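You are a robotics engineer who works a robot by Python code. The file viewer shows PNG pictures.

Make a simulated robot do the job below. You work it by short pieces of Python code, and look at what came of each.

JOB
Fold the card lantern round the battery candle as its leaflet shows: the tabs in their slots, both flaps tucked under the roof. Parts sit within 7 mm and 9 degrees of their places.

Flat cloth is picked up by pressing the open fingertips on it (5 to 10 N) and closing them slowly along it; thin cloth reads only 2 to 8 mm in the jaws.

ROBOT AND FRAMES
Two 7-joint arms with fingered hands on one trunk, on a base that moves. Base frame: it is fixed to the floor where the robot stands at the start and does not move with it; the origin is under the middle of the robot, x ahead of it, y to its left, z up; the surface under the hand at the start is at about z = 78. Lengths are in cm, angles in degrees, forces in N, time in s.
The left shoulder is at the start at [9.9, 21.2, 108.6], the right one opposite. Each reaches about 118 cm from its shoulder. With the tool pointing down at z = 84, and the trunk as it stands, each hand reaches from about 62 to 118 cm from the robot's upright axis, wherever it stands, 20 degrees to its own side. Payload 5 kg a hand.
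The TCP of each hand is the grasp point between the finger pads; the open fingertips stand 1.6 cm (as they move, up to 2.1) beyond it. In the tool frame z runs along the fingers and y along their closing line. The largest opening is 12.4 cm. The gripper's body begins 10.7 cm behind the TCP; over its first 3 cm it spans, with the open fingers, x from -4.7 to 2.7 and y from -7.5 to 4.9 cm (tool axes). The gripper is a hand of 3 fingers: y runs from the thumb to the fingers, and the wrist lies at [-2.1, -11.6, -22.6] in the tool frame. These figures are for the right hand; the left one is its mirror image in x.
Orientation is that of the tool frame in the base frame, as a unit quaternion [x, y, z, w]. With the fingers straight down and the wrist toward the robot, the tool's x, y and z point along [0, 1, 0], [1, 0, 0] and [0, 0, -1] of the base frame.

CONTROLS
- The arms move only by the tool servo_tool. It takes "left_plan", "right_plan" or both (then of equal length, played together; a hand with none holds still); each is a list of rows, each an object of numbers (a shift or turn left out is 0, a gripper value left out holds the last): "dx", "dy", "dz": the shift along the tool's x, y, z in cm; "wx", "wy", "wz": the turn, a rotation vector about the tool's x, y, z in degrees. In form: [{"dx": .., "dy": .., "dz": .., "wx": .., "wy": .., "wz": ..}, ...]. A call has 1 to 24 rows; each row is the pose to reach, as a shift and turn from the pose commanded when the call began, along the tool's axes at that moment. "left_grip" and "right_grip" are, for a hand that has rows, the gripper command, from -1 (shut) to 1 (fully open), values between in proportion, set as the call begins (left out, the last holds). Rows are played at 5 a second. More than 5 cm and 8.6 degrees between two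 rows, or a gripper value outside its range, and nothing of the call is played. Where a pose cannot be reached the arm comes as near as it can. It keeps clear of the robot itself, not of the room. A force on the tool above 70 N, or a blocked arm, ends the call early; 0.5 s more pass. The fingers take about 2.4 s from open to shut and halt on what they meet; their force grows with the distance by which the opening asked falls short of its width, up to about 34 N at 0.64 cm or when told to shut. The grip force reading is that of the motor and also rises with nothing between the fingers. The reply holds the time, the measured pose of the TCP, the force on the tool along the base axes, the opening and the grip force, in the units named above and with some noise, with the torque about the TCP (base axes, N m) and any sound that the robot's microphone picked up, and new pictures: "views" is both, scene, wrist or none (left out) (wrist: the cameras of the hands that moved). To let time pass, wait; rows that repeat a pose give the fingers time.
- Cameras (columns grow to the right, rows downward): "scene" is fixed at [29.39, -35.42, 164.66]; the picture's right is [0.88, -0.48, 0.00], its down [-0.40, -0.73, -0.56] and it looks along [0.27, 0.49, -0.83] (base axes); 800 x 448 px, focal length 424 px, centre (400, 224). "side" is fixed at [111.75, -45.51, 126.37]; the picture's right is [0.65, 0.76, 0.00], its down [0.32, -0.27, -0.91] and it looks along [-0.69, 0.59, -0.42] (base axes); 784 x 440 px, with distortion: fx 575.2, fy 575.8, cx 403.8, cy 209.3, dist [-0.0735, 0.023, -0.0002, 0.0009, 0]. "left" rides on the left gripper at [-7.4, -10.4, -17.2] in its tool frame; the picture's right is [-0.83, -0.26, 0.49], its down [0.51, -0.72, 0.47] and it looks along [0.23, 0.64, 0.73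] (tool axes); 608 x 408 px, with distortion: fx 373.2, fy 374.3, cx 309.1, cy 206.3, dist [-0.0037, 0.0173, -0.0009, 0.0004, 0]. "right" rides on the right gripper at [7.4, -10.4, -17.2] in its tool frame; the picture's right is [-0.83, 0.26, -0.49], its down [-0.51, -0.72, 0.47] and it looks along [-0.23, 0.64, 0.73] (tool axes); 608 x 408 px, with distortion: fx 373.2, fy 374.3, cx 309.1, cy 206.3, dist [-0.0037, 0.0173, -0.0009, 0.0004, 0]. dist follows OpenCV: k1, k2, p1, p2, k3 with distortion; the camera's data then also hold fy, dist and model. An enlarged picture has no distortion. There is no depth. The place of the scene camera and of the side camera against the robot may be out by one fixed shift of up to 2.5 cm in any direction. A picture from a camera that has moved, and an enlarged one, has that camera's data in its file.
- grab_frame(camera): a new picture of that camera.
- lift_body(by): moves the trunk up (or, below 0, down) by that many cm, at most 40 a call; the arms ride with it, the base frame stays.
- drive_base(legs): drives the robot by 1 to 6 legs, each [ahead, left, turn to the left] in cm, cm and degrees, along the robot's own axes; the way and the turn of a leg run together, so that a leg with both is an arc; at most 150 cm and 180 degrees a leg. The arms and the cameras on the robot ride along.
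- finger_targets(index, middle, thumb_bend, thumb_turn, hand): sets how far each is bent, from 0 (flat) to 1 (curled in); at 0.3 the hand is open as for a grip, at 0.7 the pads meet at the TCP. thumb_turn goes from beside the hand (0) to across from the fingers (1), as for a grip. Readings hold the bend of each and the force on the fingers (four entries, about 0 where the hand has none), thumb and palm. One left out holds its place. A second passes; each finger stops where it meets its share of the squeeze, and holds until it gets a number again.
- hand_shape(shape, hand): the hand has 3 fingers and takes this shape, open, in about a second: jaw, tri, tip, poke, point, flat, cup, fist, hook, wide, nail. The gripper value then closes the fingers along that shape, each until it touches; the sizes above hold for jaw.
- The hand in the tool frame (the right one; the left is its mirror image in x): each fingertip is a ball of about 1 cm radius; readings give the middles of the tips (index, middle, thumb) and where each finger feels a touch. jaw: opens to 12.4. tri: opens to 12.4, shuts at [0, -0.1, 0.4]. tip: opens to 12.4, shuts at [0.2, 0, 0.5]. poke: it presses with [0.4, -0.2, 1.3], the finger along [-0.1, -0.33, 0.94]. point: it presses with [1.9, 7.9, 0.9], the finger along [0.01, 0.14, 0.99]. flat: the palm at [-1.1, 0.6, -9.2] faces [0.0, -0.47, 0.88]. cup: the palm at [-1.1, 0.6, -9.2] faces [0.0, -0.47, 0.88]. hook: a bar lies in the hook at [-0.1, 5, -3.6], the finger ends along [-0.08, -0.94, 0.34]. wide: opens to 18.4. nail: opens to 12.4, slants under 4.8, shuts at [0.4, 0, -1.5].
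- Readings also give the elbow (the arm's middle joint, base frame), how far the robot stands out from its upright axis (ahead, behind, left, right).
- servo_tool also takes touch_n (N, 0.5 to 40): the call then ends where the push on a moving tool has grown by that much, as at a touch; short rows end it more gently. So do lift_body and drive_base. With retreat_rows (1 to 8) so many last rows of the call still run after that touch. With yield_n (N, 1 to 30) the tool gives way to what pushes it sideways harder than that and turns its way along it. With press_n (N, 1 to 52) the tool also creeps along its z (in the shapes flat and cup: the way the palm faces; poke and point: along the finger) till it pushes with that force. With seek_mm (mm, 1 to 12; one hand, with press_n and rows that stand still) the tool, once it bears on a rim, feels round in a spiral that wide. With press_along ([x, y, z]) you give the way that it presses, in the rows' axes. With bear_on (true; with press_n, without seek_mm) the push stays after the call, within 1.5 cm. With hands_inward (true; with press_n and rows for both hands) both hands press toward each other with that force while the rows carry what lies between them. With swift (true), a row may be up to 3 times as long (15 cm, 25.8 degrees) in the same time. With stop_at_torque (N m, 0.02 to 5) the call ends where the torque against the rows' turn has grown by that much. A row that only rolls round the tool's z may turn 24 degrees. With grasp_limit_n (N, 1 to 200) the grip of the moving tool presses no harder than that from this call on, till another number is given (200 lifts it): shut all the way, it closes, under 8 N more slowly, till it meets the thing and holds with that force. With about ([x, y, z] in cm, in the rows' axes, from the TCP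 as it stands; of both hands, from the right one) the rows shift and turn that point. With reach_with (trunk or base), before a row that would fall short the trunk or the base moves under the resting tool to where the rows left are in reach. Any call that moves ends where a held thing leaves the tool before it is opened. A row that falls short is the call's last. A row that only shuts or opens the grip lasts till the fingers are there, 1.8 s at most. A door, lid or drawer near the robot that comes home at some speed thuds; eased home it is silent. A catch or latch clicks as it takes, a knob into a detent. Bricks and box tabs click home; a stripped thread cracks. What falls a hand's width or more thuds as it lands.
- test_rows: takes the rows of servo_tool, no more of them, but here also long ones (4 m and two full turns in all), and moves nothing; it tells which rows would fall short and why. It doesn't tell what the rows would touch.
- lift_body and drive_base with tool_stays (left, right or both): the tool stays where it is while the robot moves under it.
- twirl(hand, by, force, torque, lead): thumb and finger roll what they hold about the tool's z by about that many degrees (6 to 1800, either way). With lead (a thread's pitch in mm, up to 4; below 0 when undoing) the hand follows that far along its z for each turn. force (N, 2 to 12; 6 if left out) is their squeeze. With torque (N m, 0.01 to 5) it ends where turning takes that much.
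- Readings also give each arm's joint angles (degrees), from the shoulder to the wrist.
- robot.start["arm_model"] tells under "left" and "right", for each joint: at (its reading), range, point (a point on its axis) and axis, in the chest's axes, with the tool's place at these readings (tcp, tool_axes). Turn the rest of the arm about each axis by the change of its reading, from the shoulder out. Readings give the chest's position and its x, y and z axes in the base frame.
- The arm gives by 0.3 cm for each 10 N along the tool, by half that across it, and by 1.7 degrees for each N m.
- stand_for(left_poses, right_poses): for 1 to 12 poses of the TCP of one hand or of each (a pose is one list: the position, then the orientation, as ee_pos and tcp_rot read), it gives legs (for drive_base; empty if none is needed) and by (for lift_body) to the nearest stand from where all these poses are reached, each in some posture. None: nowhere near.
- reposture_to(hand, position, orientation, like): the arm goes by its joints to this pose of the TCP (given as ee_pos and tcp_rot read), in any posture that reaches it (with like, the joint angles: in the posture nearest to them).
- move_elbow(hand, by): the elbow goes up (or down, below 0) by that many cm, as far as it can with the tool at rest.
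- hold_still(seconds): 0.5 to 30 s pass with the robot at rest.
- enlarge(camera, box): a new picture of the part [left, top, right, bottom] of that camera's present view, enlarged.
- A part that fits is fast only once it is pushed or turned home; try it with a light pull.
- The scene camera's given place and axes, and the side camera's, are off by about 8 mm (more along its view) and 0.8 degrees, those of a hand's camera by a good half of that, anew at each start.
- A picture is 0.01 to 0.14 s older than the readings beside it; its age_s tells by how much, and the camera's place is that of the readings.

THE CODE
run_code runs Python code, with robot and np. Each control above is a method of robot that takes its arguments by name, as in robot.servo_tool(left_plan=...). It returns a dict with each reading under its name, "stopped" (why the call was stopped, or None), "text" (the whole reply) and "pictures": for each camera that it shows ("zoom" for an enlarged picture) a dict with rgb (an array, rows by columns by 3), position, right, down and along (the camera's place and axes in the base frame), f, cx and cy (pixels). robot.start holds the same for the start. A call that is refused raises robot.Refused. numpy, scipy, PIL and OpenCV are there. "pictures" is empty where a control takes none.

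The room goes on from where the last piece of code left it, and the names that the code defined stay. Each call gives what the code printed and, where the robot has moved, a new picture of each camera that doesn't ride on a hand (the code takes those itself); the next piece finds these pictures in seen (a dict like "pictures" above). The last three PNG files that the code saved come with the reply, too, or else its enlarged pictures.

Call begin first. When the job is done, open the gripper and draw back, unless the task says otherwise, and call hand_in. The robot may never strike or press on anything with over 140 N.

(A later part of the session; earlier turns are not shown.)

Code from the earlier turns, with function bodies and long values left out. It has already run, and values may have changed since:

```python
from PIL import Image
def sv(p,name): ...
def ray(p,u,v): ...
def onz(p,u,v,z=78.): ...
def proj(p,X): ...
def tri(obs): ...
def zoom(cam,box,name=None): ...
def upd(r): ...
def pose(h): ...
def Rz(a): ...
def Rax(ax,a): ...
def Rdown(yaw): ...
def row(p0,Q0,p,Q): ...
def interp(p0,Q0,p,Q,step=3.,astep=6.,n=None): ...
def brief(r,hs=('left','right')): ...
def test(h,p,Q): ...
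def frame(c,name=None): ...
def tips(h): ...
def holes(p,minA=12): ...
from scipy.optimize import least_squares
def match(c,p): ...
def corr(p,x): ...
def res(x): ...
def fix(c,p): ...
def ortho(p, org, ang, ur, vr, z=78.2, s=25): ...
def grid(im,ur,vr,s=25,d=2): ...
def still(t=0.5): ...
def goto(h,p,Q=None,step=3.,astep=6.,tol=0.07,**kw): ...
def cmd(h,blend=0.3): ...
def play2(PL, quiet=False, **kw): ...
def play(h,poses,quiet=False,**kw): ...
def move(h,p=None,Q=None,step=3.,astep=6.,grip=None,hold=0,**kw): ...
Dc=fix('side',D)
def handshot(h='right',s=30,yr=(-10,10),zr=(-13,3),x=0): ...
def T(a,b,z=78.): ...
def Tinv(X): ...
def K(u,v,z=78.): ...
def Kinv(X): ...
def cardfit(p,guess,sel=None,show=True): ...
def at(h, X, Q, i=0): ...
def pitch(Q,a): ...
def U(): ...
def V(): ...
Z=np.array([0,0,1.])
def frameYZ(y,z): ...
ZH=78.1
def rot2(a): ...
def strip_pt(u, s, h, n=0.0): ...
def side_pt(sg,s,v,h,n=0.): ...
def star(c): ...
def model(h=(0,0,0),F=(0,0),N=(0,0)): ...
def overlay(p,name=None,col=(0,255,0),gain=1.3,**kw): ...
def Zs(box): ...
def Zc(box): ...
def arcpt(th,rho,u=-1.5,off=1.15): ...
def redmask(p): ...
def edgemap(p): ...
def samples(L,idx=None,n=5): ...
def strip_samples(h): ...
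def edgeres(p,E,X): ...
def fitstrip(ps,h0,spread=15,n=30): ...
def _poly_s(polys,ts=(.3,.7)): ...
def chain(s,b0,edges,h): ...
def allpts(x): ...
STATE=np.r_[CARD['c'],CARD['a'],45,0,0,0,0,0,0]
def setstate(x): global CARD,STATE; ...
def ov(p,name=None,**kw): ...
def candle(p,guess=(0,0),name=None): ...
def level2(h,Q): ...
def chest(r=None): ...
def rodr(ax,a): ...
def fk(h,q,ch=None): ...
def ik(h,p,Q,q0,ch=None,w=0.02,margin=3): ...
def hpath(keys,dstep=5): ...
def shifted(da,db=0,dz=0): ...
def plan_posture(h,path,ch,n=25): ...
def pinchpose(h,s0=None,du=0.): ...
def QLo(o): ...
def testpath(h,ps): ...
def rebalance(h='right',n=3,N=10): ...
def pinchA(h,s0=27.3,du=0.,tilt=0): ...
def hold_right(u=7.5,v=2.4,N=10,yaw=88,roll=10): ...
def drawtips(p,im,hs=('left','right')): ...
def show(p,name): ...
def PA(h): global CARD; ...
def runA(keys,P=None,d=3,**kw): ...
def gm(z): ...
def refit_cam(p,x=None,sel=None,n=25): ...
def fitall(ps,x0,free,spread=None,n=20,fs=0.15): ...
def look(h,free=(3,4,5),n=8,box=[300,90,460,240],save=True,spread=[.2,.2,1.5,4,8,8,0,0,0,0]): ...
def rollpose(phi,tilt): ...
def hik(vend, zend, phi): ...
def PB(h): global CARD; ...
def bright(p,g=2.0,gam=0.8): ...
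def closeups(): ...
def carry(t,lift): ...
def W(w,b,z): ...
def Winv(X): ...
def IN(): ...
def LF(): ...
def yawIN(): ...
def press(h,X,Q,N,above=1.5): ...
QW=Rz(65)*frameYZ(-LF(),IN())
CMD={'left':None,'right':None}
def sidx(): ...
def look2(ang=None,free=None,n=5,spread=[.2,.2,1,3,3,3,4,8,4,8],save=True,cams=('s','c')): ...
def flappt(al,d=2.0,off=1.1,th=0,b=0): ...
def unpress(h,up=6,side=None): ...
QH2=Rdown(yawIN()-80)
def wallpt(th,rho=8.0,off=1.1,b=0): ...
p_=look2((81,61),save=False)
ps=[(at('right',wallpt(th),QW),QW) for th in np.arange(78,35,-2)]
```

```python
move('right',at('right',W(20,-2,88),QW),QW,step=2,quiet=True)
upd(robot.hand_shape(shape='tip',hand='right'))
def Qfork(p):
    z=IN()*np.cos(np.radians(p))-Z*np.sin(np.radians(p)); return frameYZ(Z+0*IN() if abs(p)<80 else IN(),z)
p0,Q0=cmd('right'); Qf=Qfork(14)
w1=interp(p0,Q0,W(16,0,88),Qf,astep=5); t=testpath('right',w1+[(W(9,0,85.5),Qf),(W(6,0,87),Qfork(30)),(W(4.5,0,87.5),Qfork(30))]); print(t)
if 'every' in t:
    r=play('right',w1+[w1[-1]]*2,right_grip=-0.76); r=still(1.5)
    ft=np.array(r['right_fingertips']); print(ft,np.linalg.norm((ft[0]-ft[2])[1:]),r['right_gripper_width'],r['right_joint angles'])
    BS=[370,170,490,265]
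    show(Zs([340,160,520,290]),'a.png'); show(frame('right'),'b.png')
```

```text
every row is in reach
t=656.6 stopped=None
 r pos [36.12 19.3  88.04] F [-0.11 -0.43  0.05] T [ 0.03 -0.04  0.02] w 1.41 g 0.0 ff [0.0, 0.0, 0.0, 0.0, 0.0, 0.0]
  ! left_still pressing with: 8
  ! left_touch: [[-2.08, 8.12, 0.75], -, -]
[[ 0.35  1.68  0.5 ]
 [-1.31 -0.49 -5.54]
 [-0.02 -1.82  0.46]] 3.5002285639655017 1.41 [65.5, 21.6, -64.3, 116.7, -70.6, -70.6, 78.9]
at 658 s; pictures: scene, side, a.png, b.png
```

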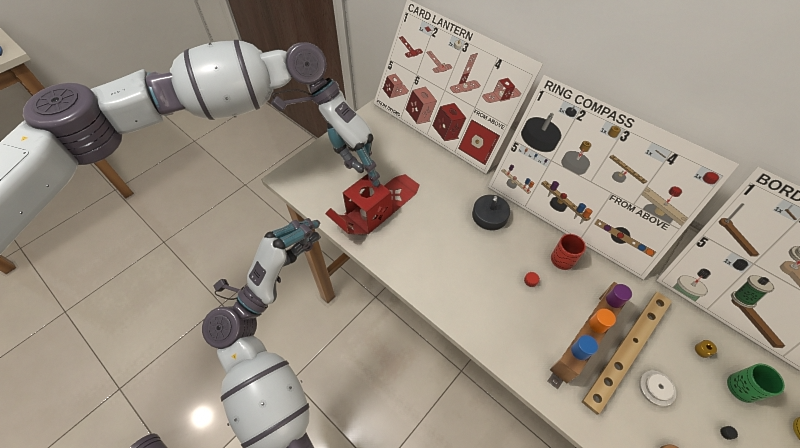

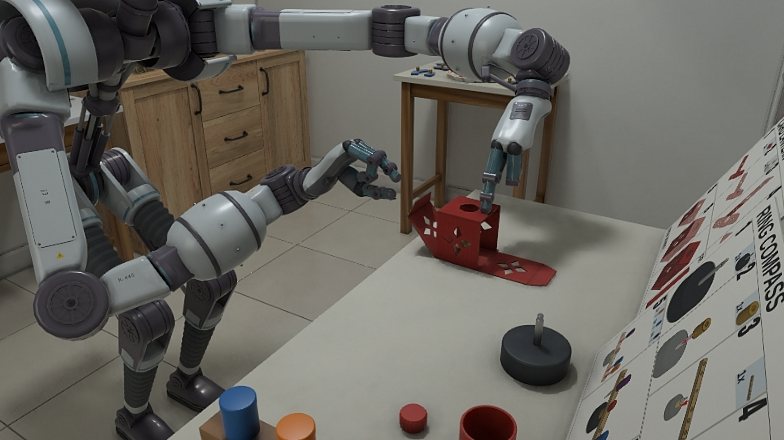

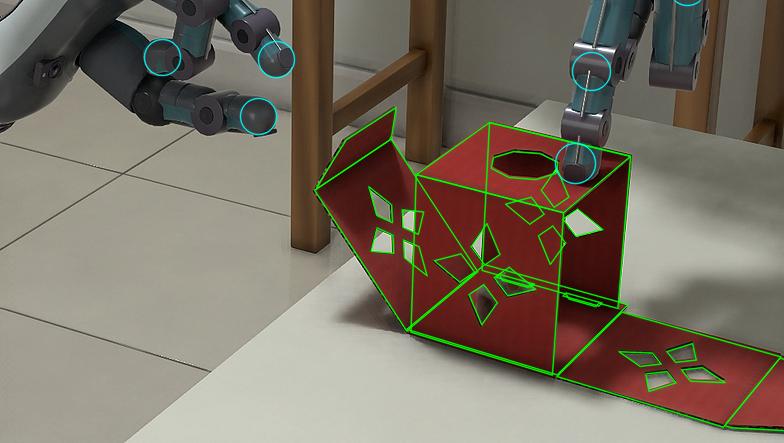

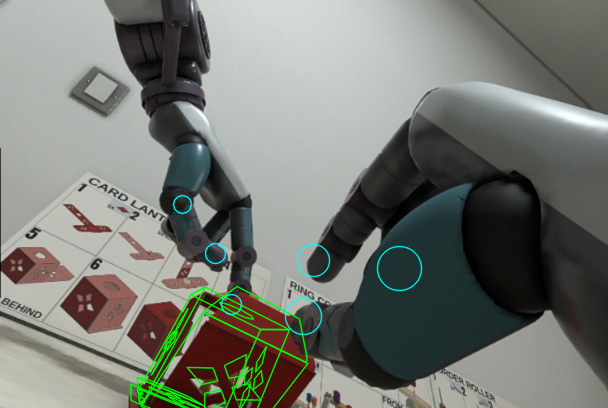

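```python
FT=ft.copy(); COR=np.zeros(2)
def fork(th,rho,p=None,b=0):
    p=min(th,76)-46 if p is None else p
    Q=Qfork(p); P=np.array([4.3,ZH])+rho*rot2(th)+1.1*rot2(th-90)+COR
    return W(P[0],b-0.15,P[1])-Q.apply(FT[2]),Q
def fpath(keys,dth=1.5,dr=0.1):
    out=[]
    for a,b in zip(keys[:-1],keys[1:]):
        n=int(max(1,np.ceil(abs(b[0]-a[0])/dth),np.ceil(abs(b[1]-a[1])/dr)))
        out+=[fork(a[0]+(b[0]-a[0])*k/n,a[1]+(b[1]-a[1])*k/n) for k in range(1,n+1)]
    return out
def frun(keys,**kw):
    ps=fpath(keys,**kw); r=play('right',ps+[ps[-1]]*3,quiet=True)
    print('F',r.get('right_mean force'),'ff',r['right_finger forces'],'touch',r.get('right_touch'),'L',r['left_finger forces'][0],[l for l in r['text'].split('\n') if 'heard' in l],r['stopped'])
    print('tips',Winv(tips('right'))[[0,2]].ravel(),'want',Winv(ps[-1][0]+ps[-1][1].apply(FT[[0,2]])).ravel()); return r
def tipinfo():
    th,al=STATE[list(sidx())]; P=np.array([4.3,0])+8.75*rot2(th)+2.8*rot2(th+al); print('flap tip w %.2f h %.2f (roof edge 4.05, underside 8.9)'%tuple(P))
def closeside(name='c.png',box=[410,180,480,235]):
    p=Zs(box); Image.fromarray(bright(p,1.7)).save(name); return p
p_,Q_=fork(36,8.1)
move('right',p_-2*IN(),Q_,step=1.5,astep=4,quiet=True); move('right',p_,Q_,step=0.7,hold=2,quiet=True)
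frun([(36,8.1),(60,8.1)]); look2((60,62),save=False)
frun([(60,8.1),(60,7.35)]); look2((60,88)); tipinfo(); closeside()
```

```text
F [0.01, -0.19, 0.18] ff [0.1, 0.1, 0.1, 0.0, 0.0, 0.1] touch None L 8.1 [] None
tips [ 8.18  0.02 88.01  9.07 -0.34 84.62] want [ 8.42  0.22 87.95  9.3  -0.15 84.56]
fit T [-6.06  2.13] ang -162.8 strip [90. 90. 90.] far [61.12 65.49] near [0. 0.] cost 4.88
F [-0.82, 0.17, 1.32] ff [1.2, 0.1, 0.0, 0.0, 0.1, 0.0] touch [[0.18, 1.1, 1.08], None, None] L 7.9 [] None
tips [ 8.15 -0.02 87.37  8.97 -0.22 83.99] want [ 8.04  0.22 87.3   8.93 -0.15 83.92]
fit T [-6.06  2.15] ang -162.9 strip [90. 90. 90.] far [59.8  85.76] near [0. 0.] cost 4.86
flap tip w 6.39 h 9.15 (roof edge 4.05, underside 8.9)
at 668 s; pictures: scene, side, a.png, b.png, c.png
```

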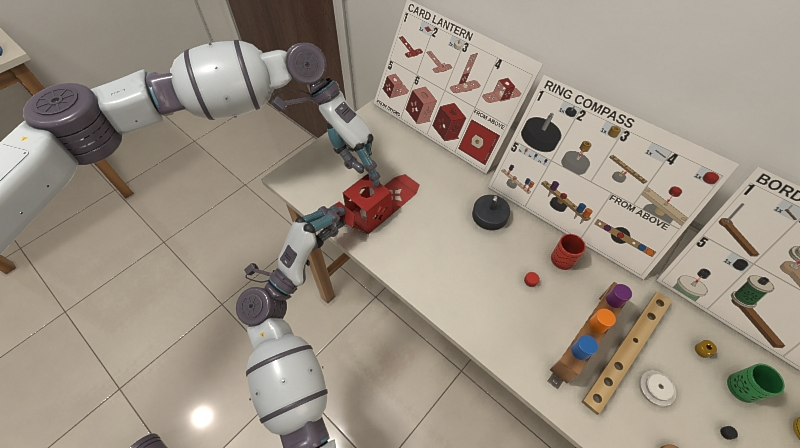

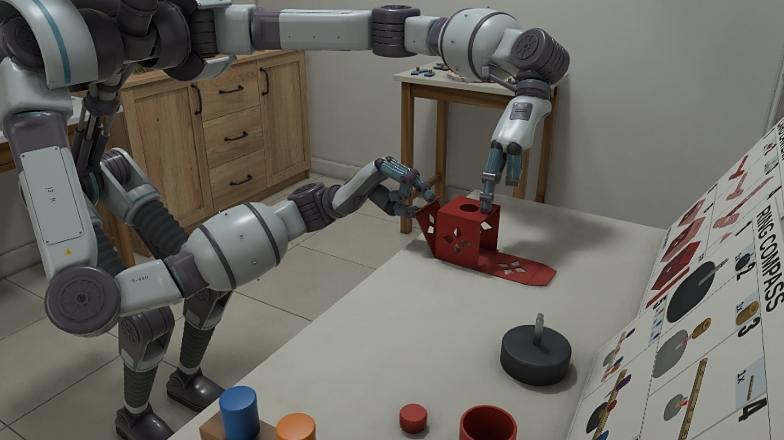

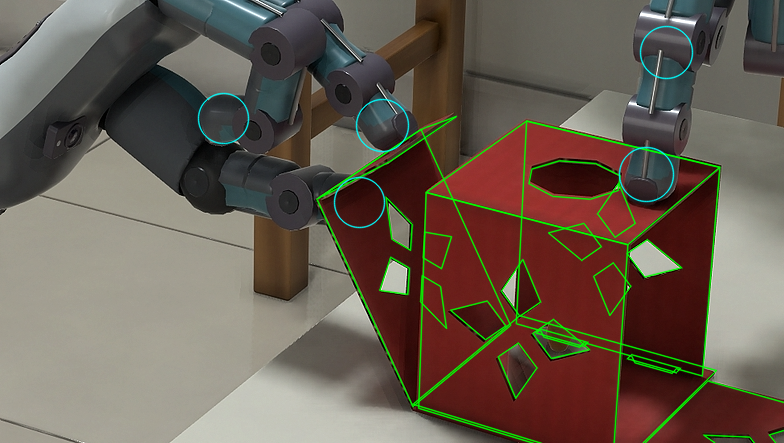

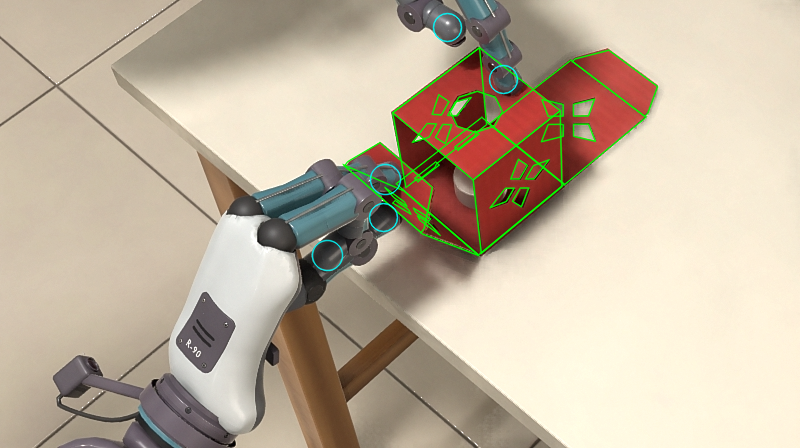

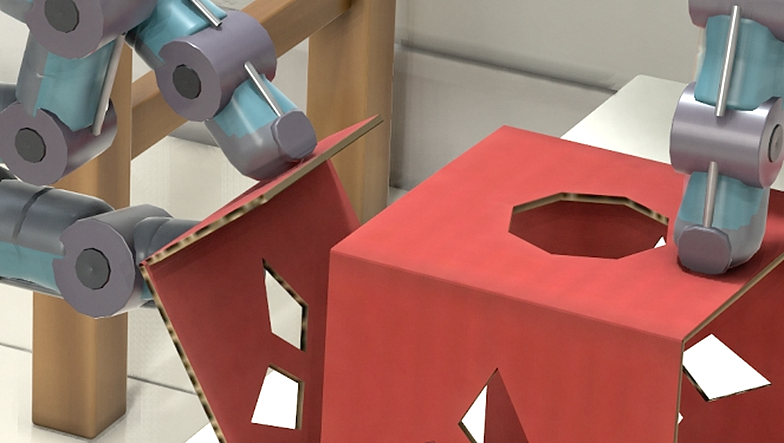

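```python
frun([(60,7.35),(60,6.85)]); look2((60,104),free=sidx(),save=False); tipinfo()
frun([(60,6.85),(69,6.85)]); look2((69,104),free=sidx()); tipinfo(); closeside()
```

```text
F [-0.68, 0.03, 1.77] ff [2.0, 0.0, 0.0, 0.0, 0.1, 0.1] touch [[0.23, 1.09, 0.83], None, None] L 7.9 [] None
tips [ 7.89  0.13 86.8   8.72 -0.07 83.42] want [ 7.79  0.22 86.87  8.68 -0.15 83.48]
fit T [-6.06  2.15] ang -162.9 strip [90. 90. 90.] far [ 59.43 105.23] near [0. 0.] cost 4.90
flap tip w 6.05 h 8.27 (roof edge 4.05, underside 8.9)
F [-0.4, -0.44, 0.85] ff [1.3, 0.0, 0.1, 0.0, 0.0, 0.1] touch [[0.23, 1.15, 1.02], None, None] L 8.1 [] None
tips [ 6.36  0.13 87.41  7.92 -0.03 84.07] want [ 6.38  0.22 87.31  7.78 -0.15 84.1 ]
fit T [-6.06  2.15] ang -162.9 strip [90. 90. 90.] far [68.64 87.37] near [0. 0.] cost 4.85
flap tip w 4.93 h 9.29 (roof edge 4.05, underside 8.9)
at 672 s; pictures: scene, side, a.png, b.png, c.png
```

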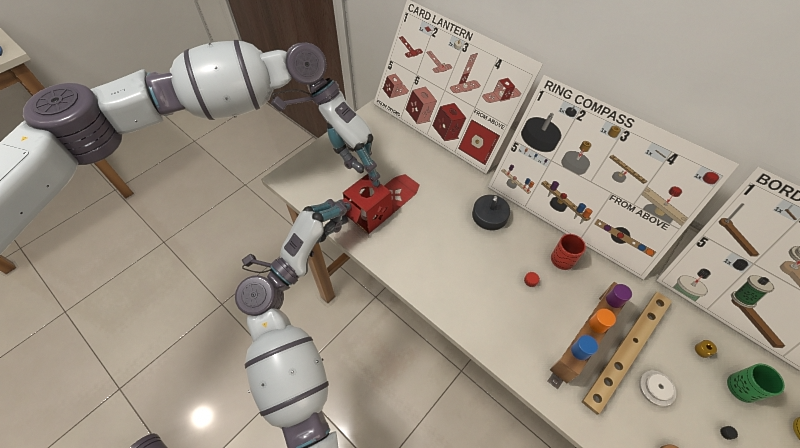

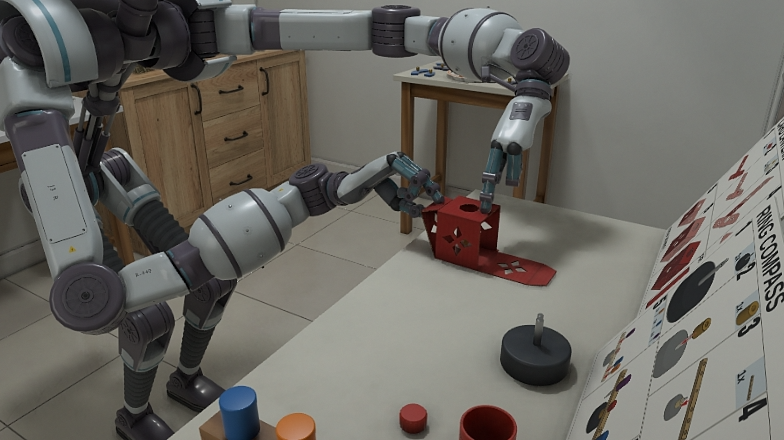

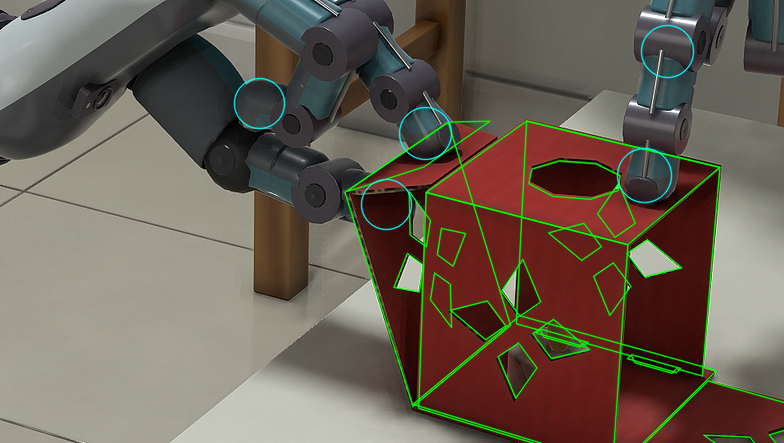

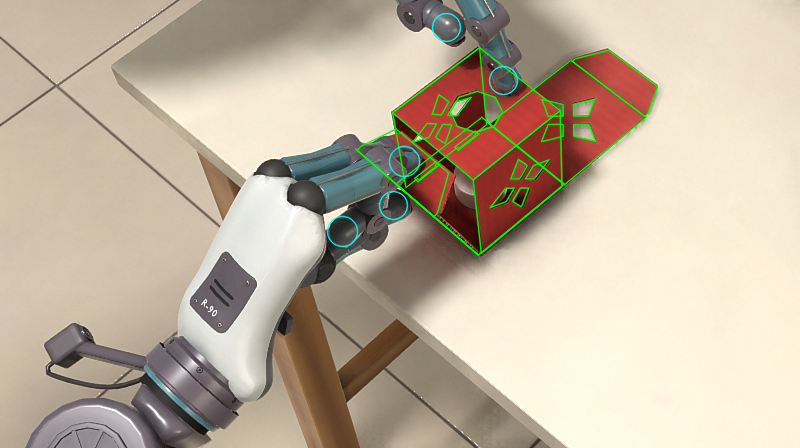

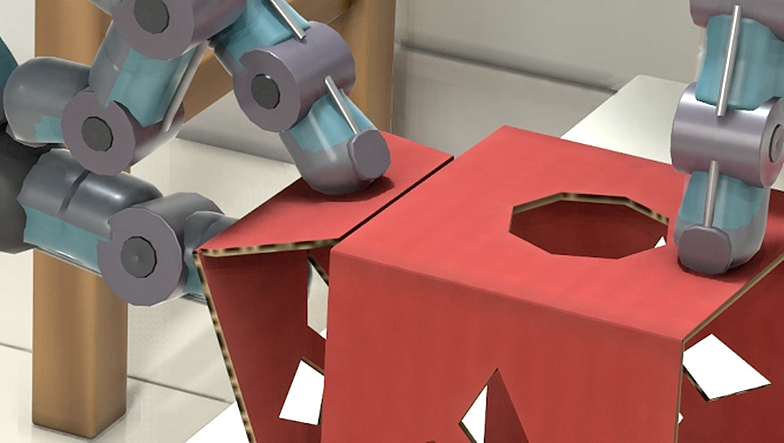

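```python
def fitflap(p,hn,tn,tf):
    # pixels of the outer face's corners: hinge (near), tip (near), tip (far); near = toward the side camera
    def pt(s,b,th,al):
        P=np.array([4.3,ZH])+8.75*rot2(th)+s*rot2(th+al)+0.1*rot2(th+al-90); return W(P[0],b,P[1])
    def f(y):
        out=[]
        if hn is not None: out.append(proj(p,pt(0.0,-3.9,*y))[0]-hn)
        if tn is not None: out.append(proj(p,pt(2.8,-2.6,*y))[0]-tn)
        if tf is not None: out.append(proj(p,pt(2.8,2.6,*y))[0]-tf)
        return np.concatenate(out)
    s=least_squares(f,STATE[list(sidx())]); print(s.x,s.fun); x=STATE.copy(); x[list(sidx())]=s.x; setstate(x); tipinfo()
pcs=closeside()
print('roof corners',proj(pcs,[W(4.05,-4.05,87.2),W(4.05,4.05,87.2),W(-4.05,-4.05,87.2)]))
fitflap(pcs,(198,250),(336,237),(453,154))
show(pcs,'a.png'); show(fix('left',frame('left')),'b.png')
```

```text
roof corners [[328.58 247.51]
 [504.55 122.79]
 [677.7  337.81]]
[ 69.52 102.32] [-1.98 -5.82  2.41 -1.45 -1.25  1.42]
flap tip w 4.59 h 8.59 (roof edge 4.05, underside 8.9)
at 672 s; pictures: c.png, a.png, b.png
```

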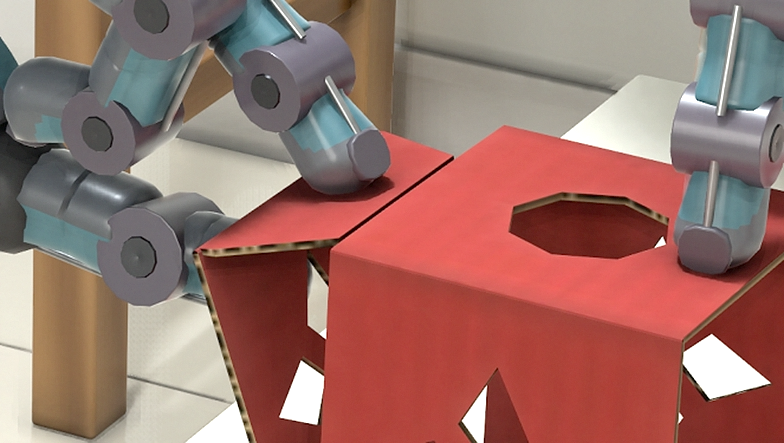

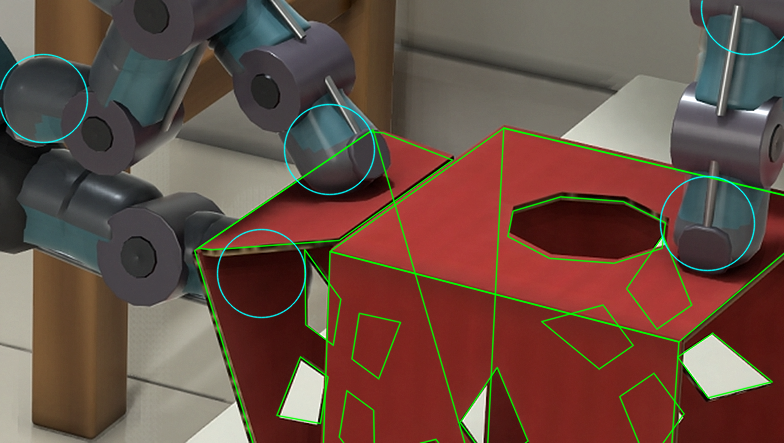

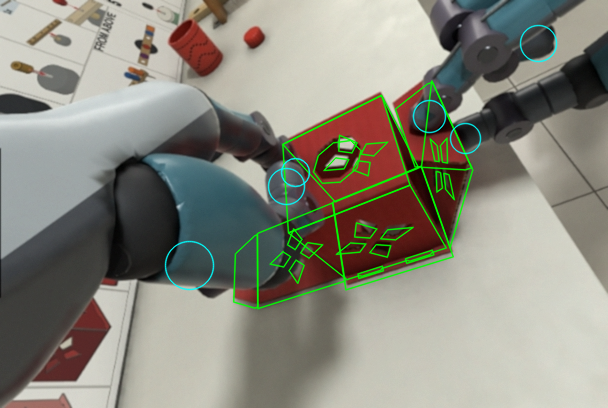

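```python
frun([(69,6.85),(69.5,6.77)]); frun([(69.5,6.77),(75.8,6.77)],dth=0.7)
pcs=closeside(); Image.fromarray(bright(zoom('left',[360,60,500,200]),1.5)).save('b.png')
x=STATE.copy(); x[list(sidx())]=(76,104); setstate(x); show(pcs,'a.png')
```

```text
F [-0.39, 0.1, 1.67] ff [1.7, 0.0, 0.0, 0.0, 0.1, 0.0] touch [[0.17, 1.12, 0.81], None, None] L 7.8 [] None
tips [ 6.23  0.08 87.17  7.69 -0.14 83.98] want [ 6.27  0.22 87.25  7.7  -0.15 84.06]
F [-2.95, -0.96, 1.91] ff [4.2, 0.0, 0.0, 0.0, 0.5, 0.0] touch [[0.46, 1.52, 1.4], None, [-0.02, -1.03, 1.02]] L 7.7 [] None
tips [ 5.27  0.03 87.34  7.04 -0.18 84.31] want [ 5.25  0.22 87.41  7.03 -0.15 84.39]
at 676 s; pictures: scene, side, c.png, b.png, a.png
```

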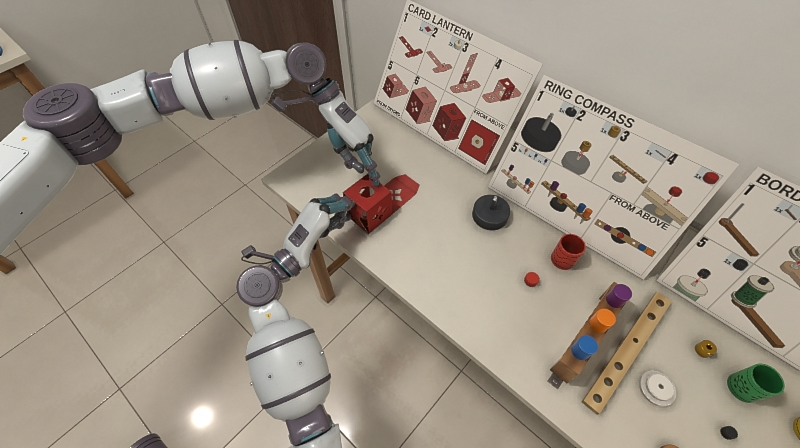

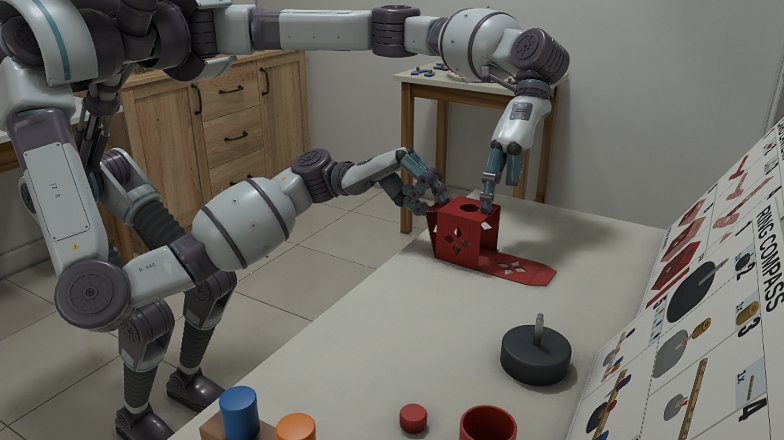

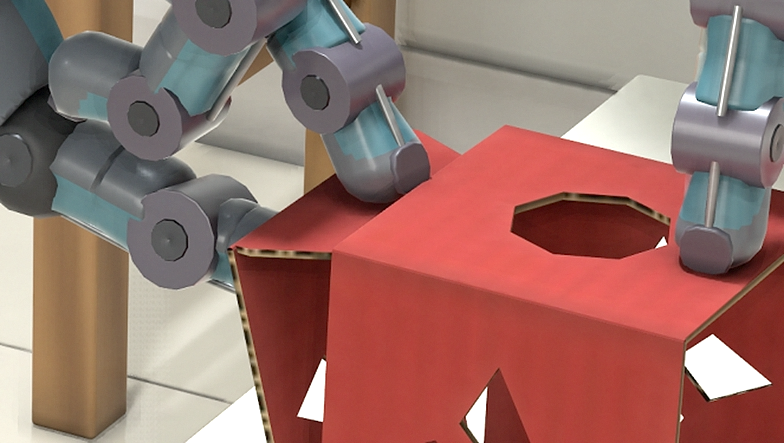

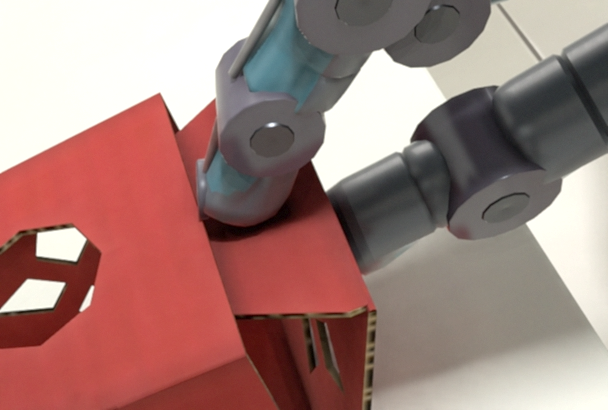

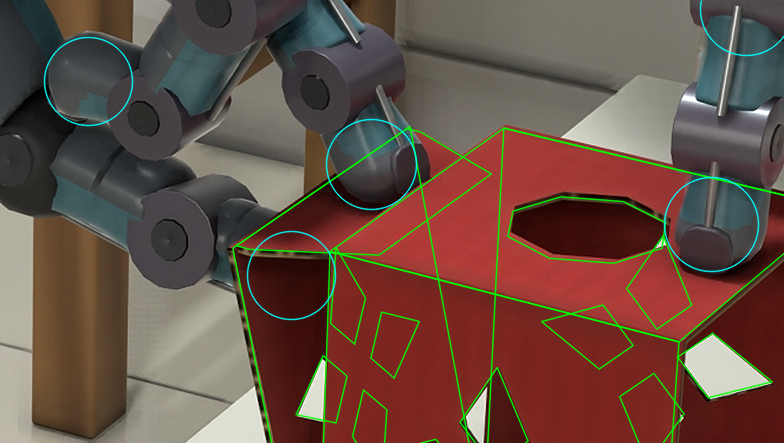

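```python
frun([(75.8,6.77),(75.9,7.3),(77,7.75)],dth=0.7,dr=0.07); closeside('a.png')
frun([(77,7.75),(85,7.85)],dth=0.7); pcs=closeside(); Image.fromarray(bright(zoom('left',[360,60,500,200]),1.5)).save('b.png')
```

```text
F [-0.02, -0.19, -0.05] ff [0.1, 0.0, 0.0, 0.1, 0.1, 0.1] touch None L 7.8 [] None
tips [ 5.37  0.04 88.3   7.21 -0.18 85.38] want [ 5.33  0.22 88.42  7.12 -0.15 85.4 ]
F [0.18, 0.01, -0.2] ff [0.0, 0.1, 0.1, 0.0, 0.5, 0.1] touch [None, None, [0.04, -1.25, 1.3]] L 7.9 [] None
tips [ 4.3   0.21 88.76  6.14 -0.01 85.84] want [ 4.3   0.22 88.84  6.08 -0.15 85.82]
at 682 s; pictures: scene, side, a.png, c.png, b.png
```

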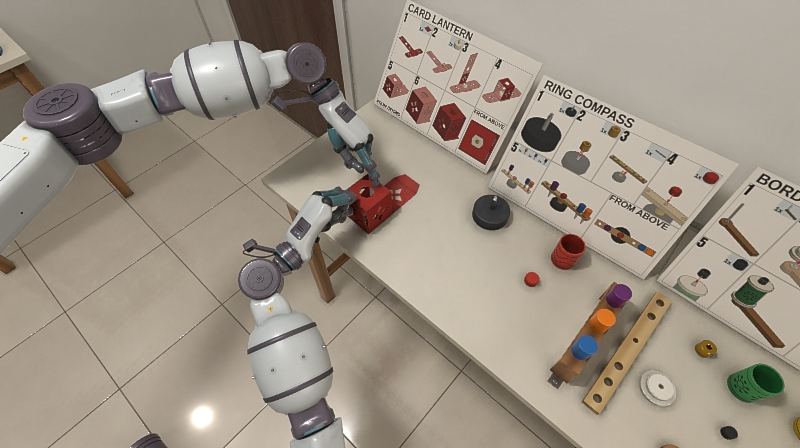

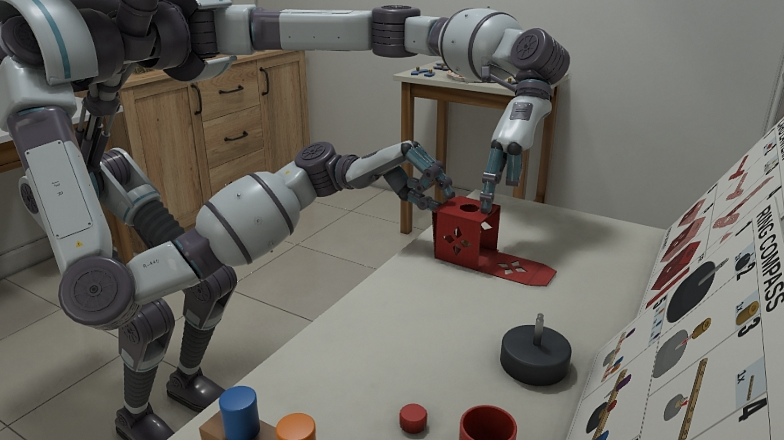

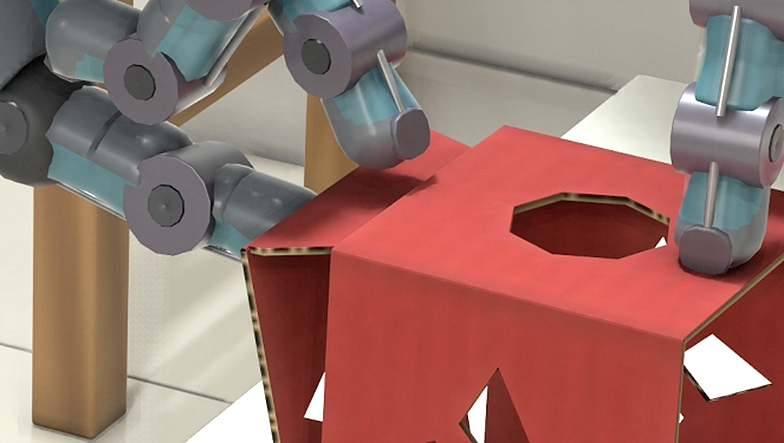

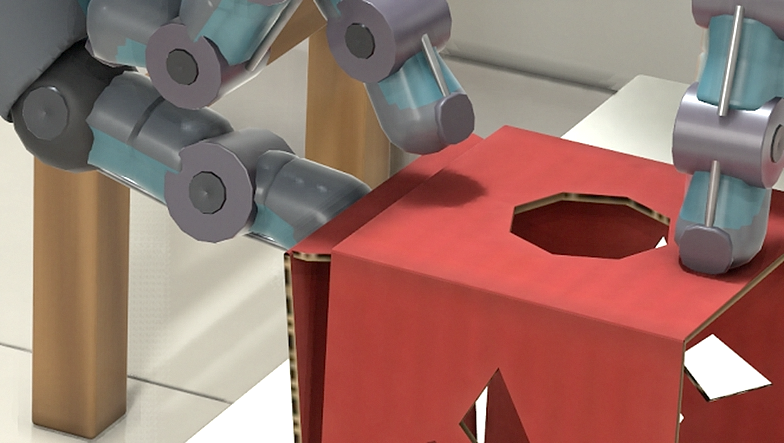

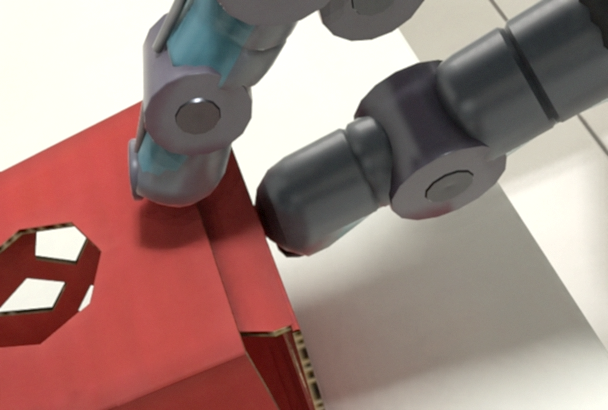

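```python
ps=fpath([(85,7.85),(93.5,7.9)],dth=0.4)
r=play('right',ps,touch_n=3); r=still(); brief(r); print(Winv(tips('right'))[2])
closeside('a.png')
p,Q=cmd('right'); r=move('right',p-1.5*IN(),Q,step=0.08,hold=3)
closeside('b.png'); r=still(4); closeside('c.png')
```

```text
t=685.3 stopped=stopped in row 12 (right hand): the force on the tool changed by as much as was asked; the commanded pose now lies on the row's line, as far along as the tool got
 r pos [46.68 22.57 87.81] F [-3.3 -0.3  0.7] T [-0.02  0.06  0.01] w 1.60 g 0.0 ff [0.1, 0.0, 0.1, 0.0, 2.5, 0.0]
  ! left_still pressing with: 8
  ! left_touch: [[-2.11, 8.05, 0.67], -, -]
  ! right_touch: [-, -, [0.07, -1.29, 1.11]]
  ! stopped in row 12 (right hand): the force on the tool changed by as much as was asked; the commanded pose now lies on the row's line, as far along as the tool got
t=685.8 stopped=None
 l pos [51.99 32.71 87.98] F [0.57 0.55 7.86] T [-0.63 -0.19  0.02] w 0.00 g 0.1 ff [8.3, 0.0, 0.0, 0.0, 0.0, 0.0]
 r pos [46.45 22.46 87.76] F [-2.53 -1.18  0.81] T [0.   0.03 0.  ] w 1.31 g 0.1 ff [0.1, 0.0, 0.1, 0.0, 2.7, 0.0]
  ! left_still pressing with: 8
  ! left_touch: [[-1.98, 7.86, 0.78], -, -]
  ! right_touch: [-, -, [0.03, -1.28, 1.17]]
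[ 5.78 -0.12 85.99]
t=690.4 stopped=None
 r pos [45.28 22.03 87.69] F [ 0.34 -0.34  0.28] T [0.02 0.   0.01] w 1.73 g 0.1 ff [0.0, 0.0, 0.0, 0.0, 0.1, 0.0]
  ! left_still pressing with: 8
  ! left_touch: [[-2.08, 8.09, 0.62], -, -]
at 694 s; pictures: scene, side, a.png, b.png, c.png
```

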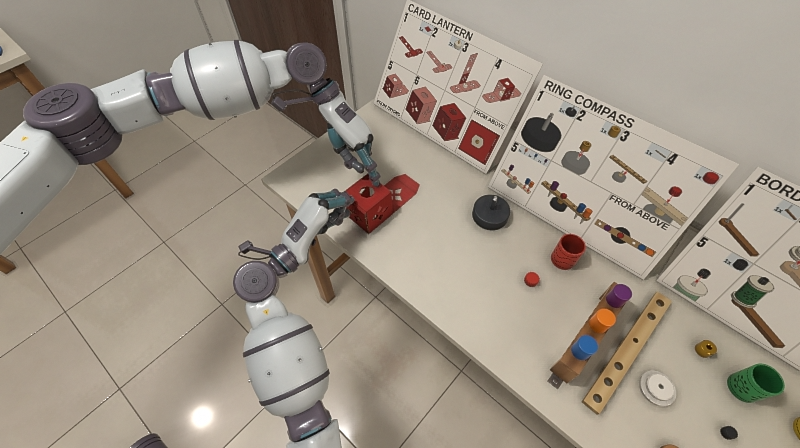

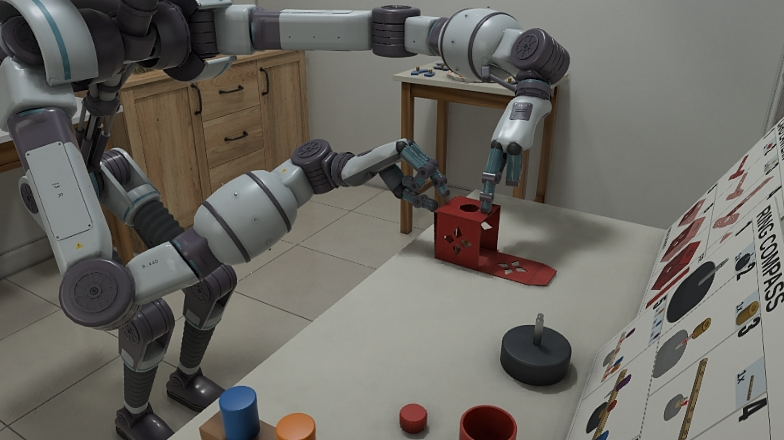

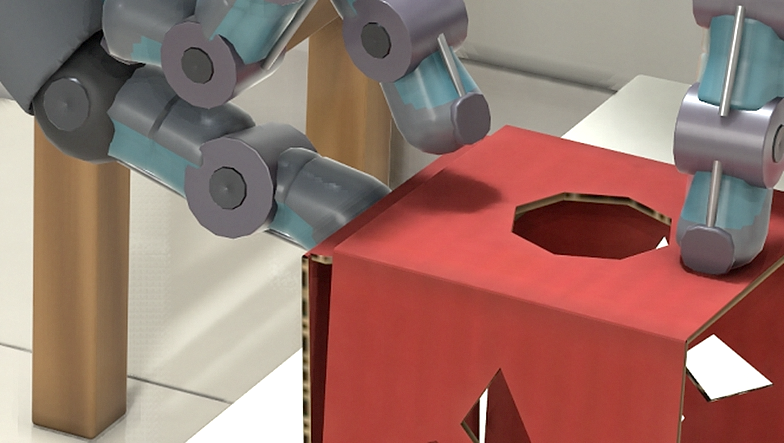

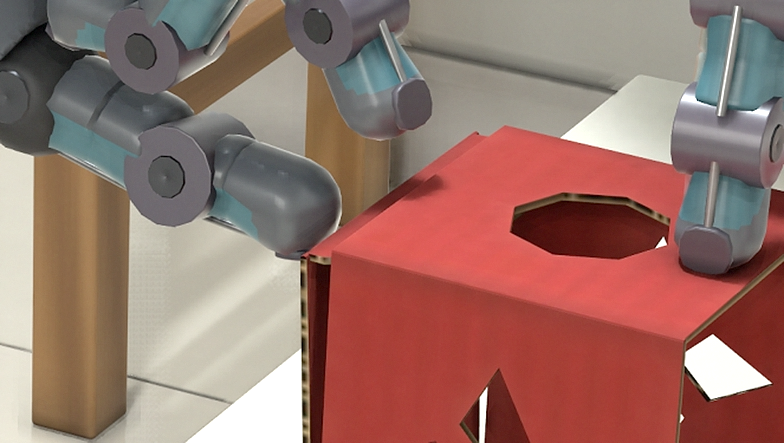

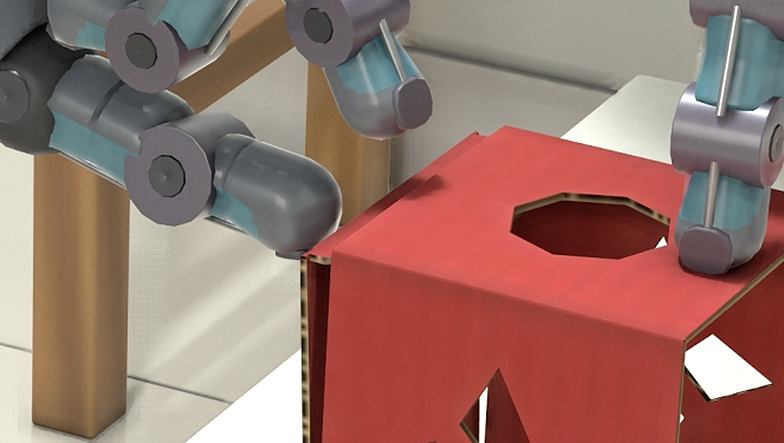

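```python
x=STATE.copy(); x[list(sidx())]=(87.5,91); setstate(x)
pl=fix('left',frame('left')); c=proj(pl,W(4.3,4,86.8))[0]; print(c)
Image.fromarray(bright(zoom('left',[int(c[0]-36),int(c[1]-26),int(c[0]+36),int(c[1]+26)]),1.6)).save('a.png')
c=proj(Dc,W(4.3,-4,86.8))[0]
p=Zs([int(c[0]-16),int(c[1]-10),int(c[0]+16),int(c[1]+10)]); Image.fromarray(bright(p,1.8)).save('b.png')
p=Zc([330,170,400,240]); Image.fromarray(bright(p,1.4)).save('c.png')
```

```text
[416.72 184.02]
at 694 s; pictures: a.png, b.png, c.png
```

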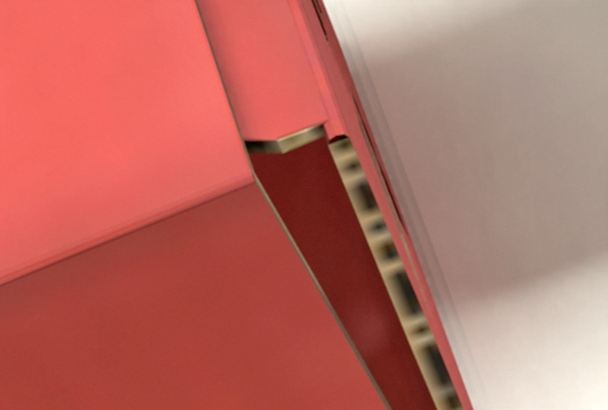

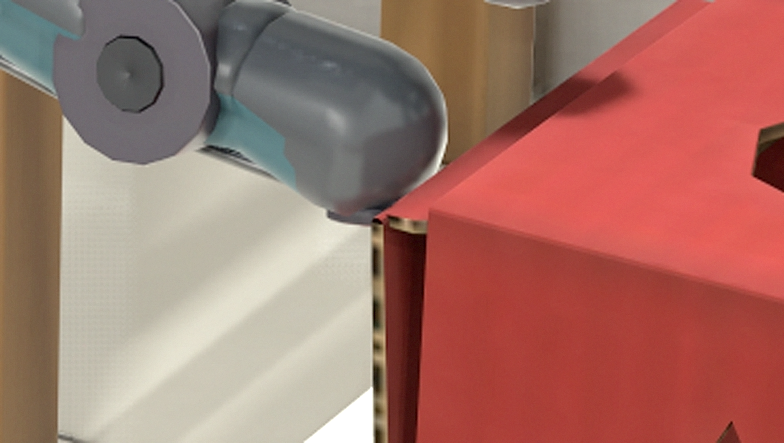

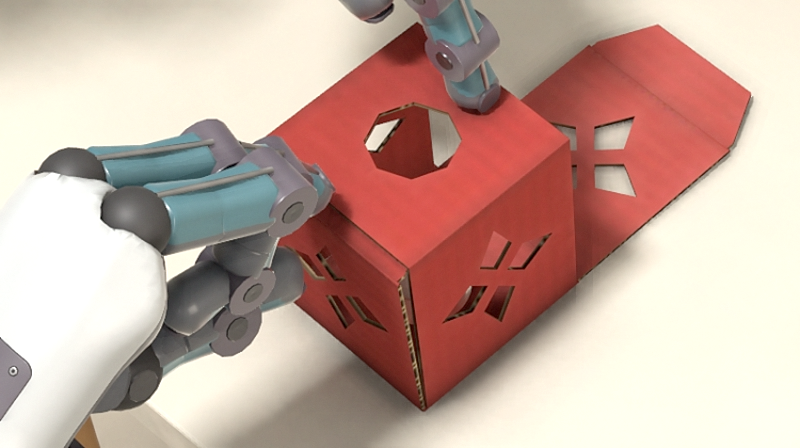

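```python
Q=pose('left')[1]; r=move('left',hold=6,press_n=14,press_along=list(Q.inv().apply([0,0,-1])),bear_on=True)
p_,Q_=fork(86,7.85); CMD['right']=None
move('right',p_,Q_,step=0.15,hold=1,quiet=True)
ps=fpath([(86,7.85),(96,7.9)],dth=0.42)
r=play('right',ps,touch_n=6); r=still(); brief(r); print(Winv(tips('right'))[2])
closeside('c.png')
c=proj(pl,W(4.3,4,86.8))[0]
Image.fromarray(bright(zoom('left',[int(c[0]-36),int(c[1]-26),int(c[0]+36),int(c[1]+26)]),1.6)).save('a.png')
```

```text
t=696.1 stopped=None
 l pos [52.15 32.68 87.74] F [-0.29  1.4  12.24] T [-1.04 -0.26 -0.02] w 0.03 g 0.0 ff [12.8, 0.0, 0.0, 0.0, 0.0, 0.0]
  ! left_still pressing with: 14
  ! left_touch: [[-2.07, 8.08, 0.7], -, -]
t=701.4 stopped=stopped in row 15 (right hand): the force on the tool changed by as much as was asked; the commanded pose now lies on the row's line, as far along as the tool got
 r pos [46.56 22.59 87.89] F [-2.  -1.7  0.1] T [-0.06  0.06 -0.03] w 1.57 g 0.1 ff [0.0, 0.0, 0.0, 0.1, 3.4, 0.0]
  ! left_still pressing with: 14
  ! left_touch: [[-2.26, 8.12, 0.68], -, -]
  ! right_touch: [-, -, [-0.01, -1.28, 1.07]]
  ! stopped in row 15 (right hand): the force on the tool changed by as much as was asked; the commanded pose now lies on the row's line, as far along as the tool got
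t=701.9 stopped=None
 l pos [52.16 32.69 87.65] F [ 1.19  0.8  13.2 ] T [-1.1  -0.28  0.14] w 0.00 g 0.0 ff [13.5, 0.0, 0.0, 0.1, 0.0, 0.0]
 r pos [46.55 22.6  87.9 ] F [-2.95 -1.39  0.11] T [-0.04  0.07 -0.02] w 1.56 g 0.0 ff [0.0, 0.0, 0.0, 0.0, 3.1, 0.0]
  ! left_still pressing with: 14
  ! left_touch: [[-2.19, 8.21, 0.69], -, -]
  ! right_touch: [-, -, [-0.06, -1.39, 1.09]]
[ 5.59 -0.11 86.08]
at 702 s; pictures: scene, side, c.png, a.png
```

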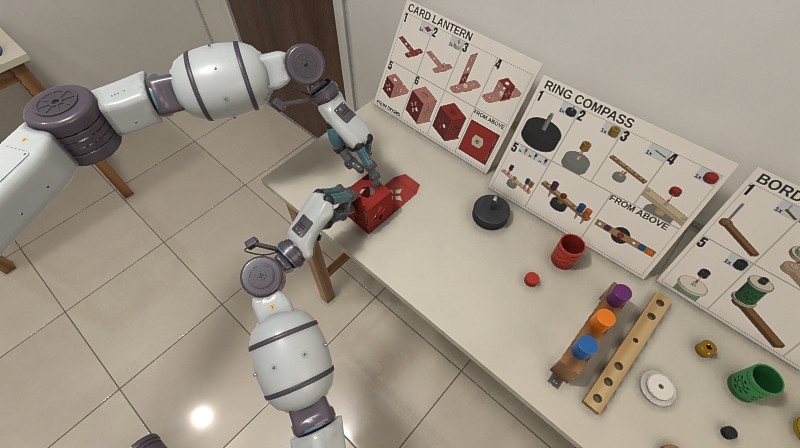

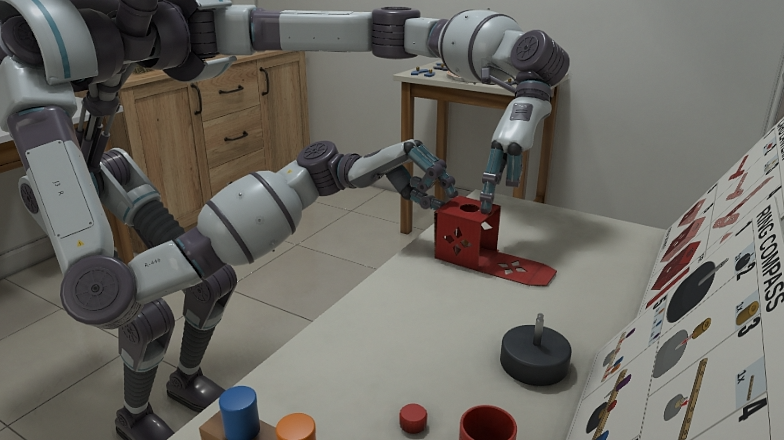

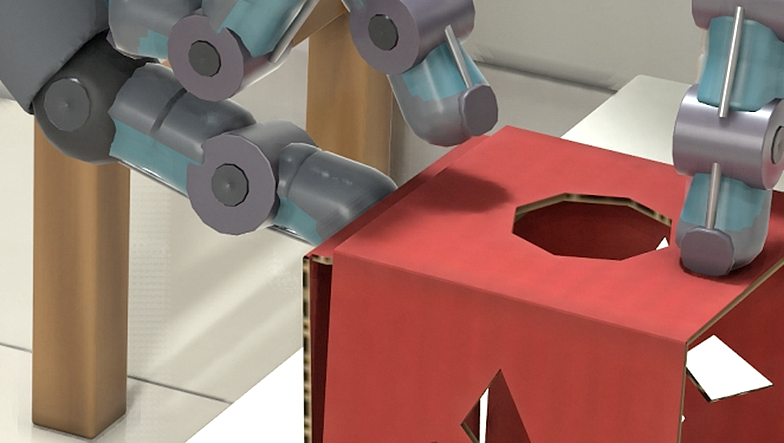

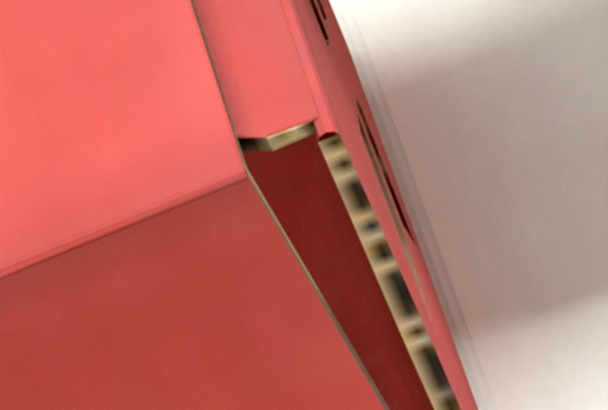

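```python
p,Q=cmd('right'); r=move('right',p-0.8*IN(),Q,step=0.1,hold=1,quiet=True)
move('right',p-4*IN()+[0,0,0.5],Q,step=1,hold=1,quiet=True)
pl=fix('left',frame('left')); c=proj(pl,W(1.5,0,87.1))[0]
Image.fromarray(bright(zoom('left',[int(c[0]-60),int(c[1]-45),int(c[0]+60),int(c[1]+45)]),1.6)).save('a.png')
c=proj(Dc,W(1.5,0,87.1))[0]
p=Zs([int(c[0]-30),int(c[1]-17),int(c[0]+30),int(c[1]+17)]); Image.fromarray(bright(p,2.2)).save('b.png')
look2((87.5,91),save=False); show(Zs(BS),'c.png'); tipinfo()
```

```text
fit T [-5.97  2.06] ang -162.4 strip [90. 90. 90.] far [  87.68 -378.37] near [0. 0.] cost 5.12
flap tip w 5.64 h 11.36 (roof edge 4.05, underside 8.9)
at 706 s; pictures: scene, side, a.png, b.png, c.png
```

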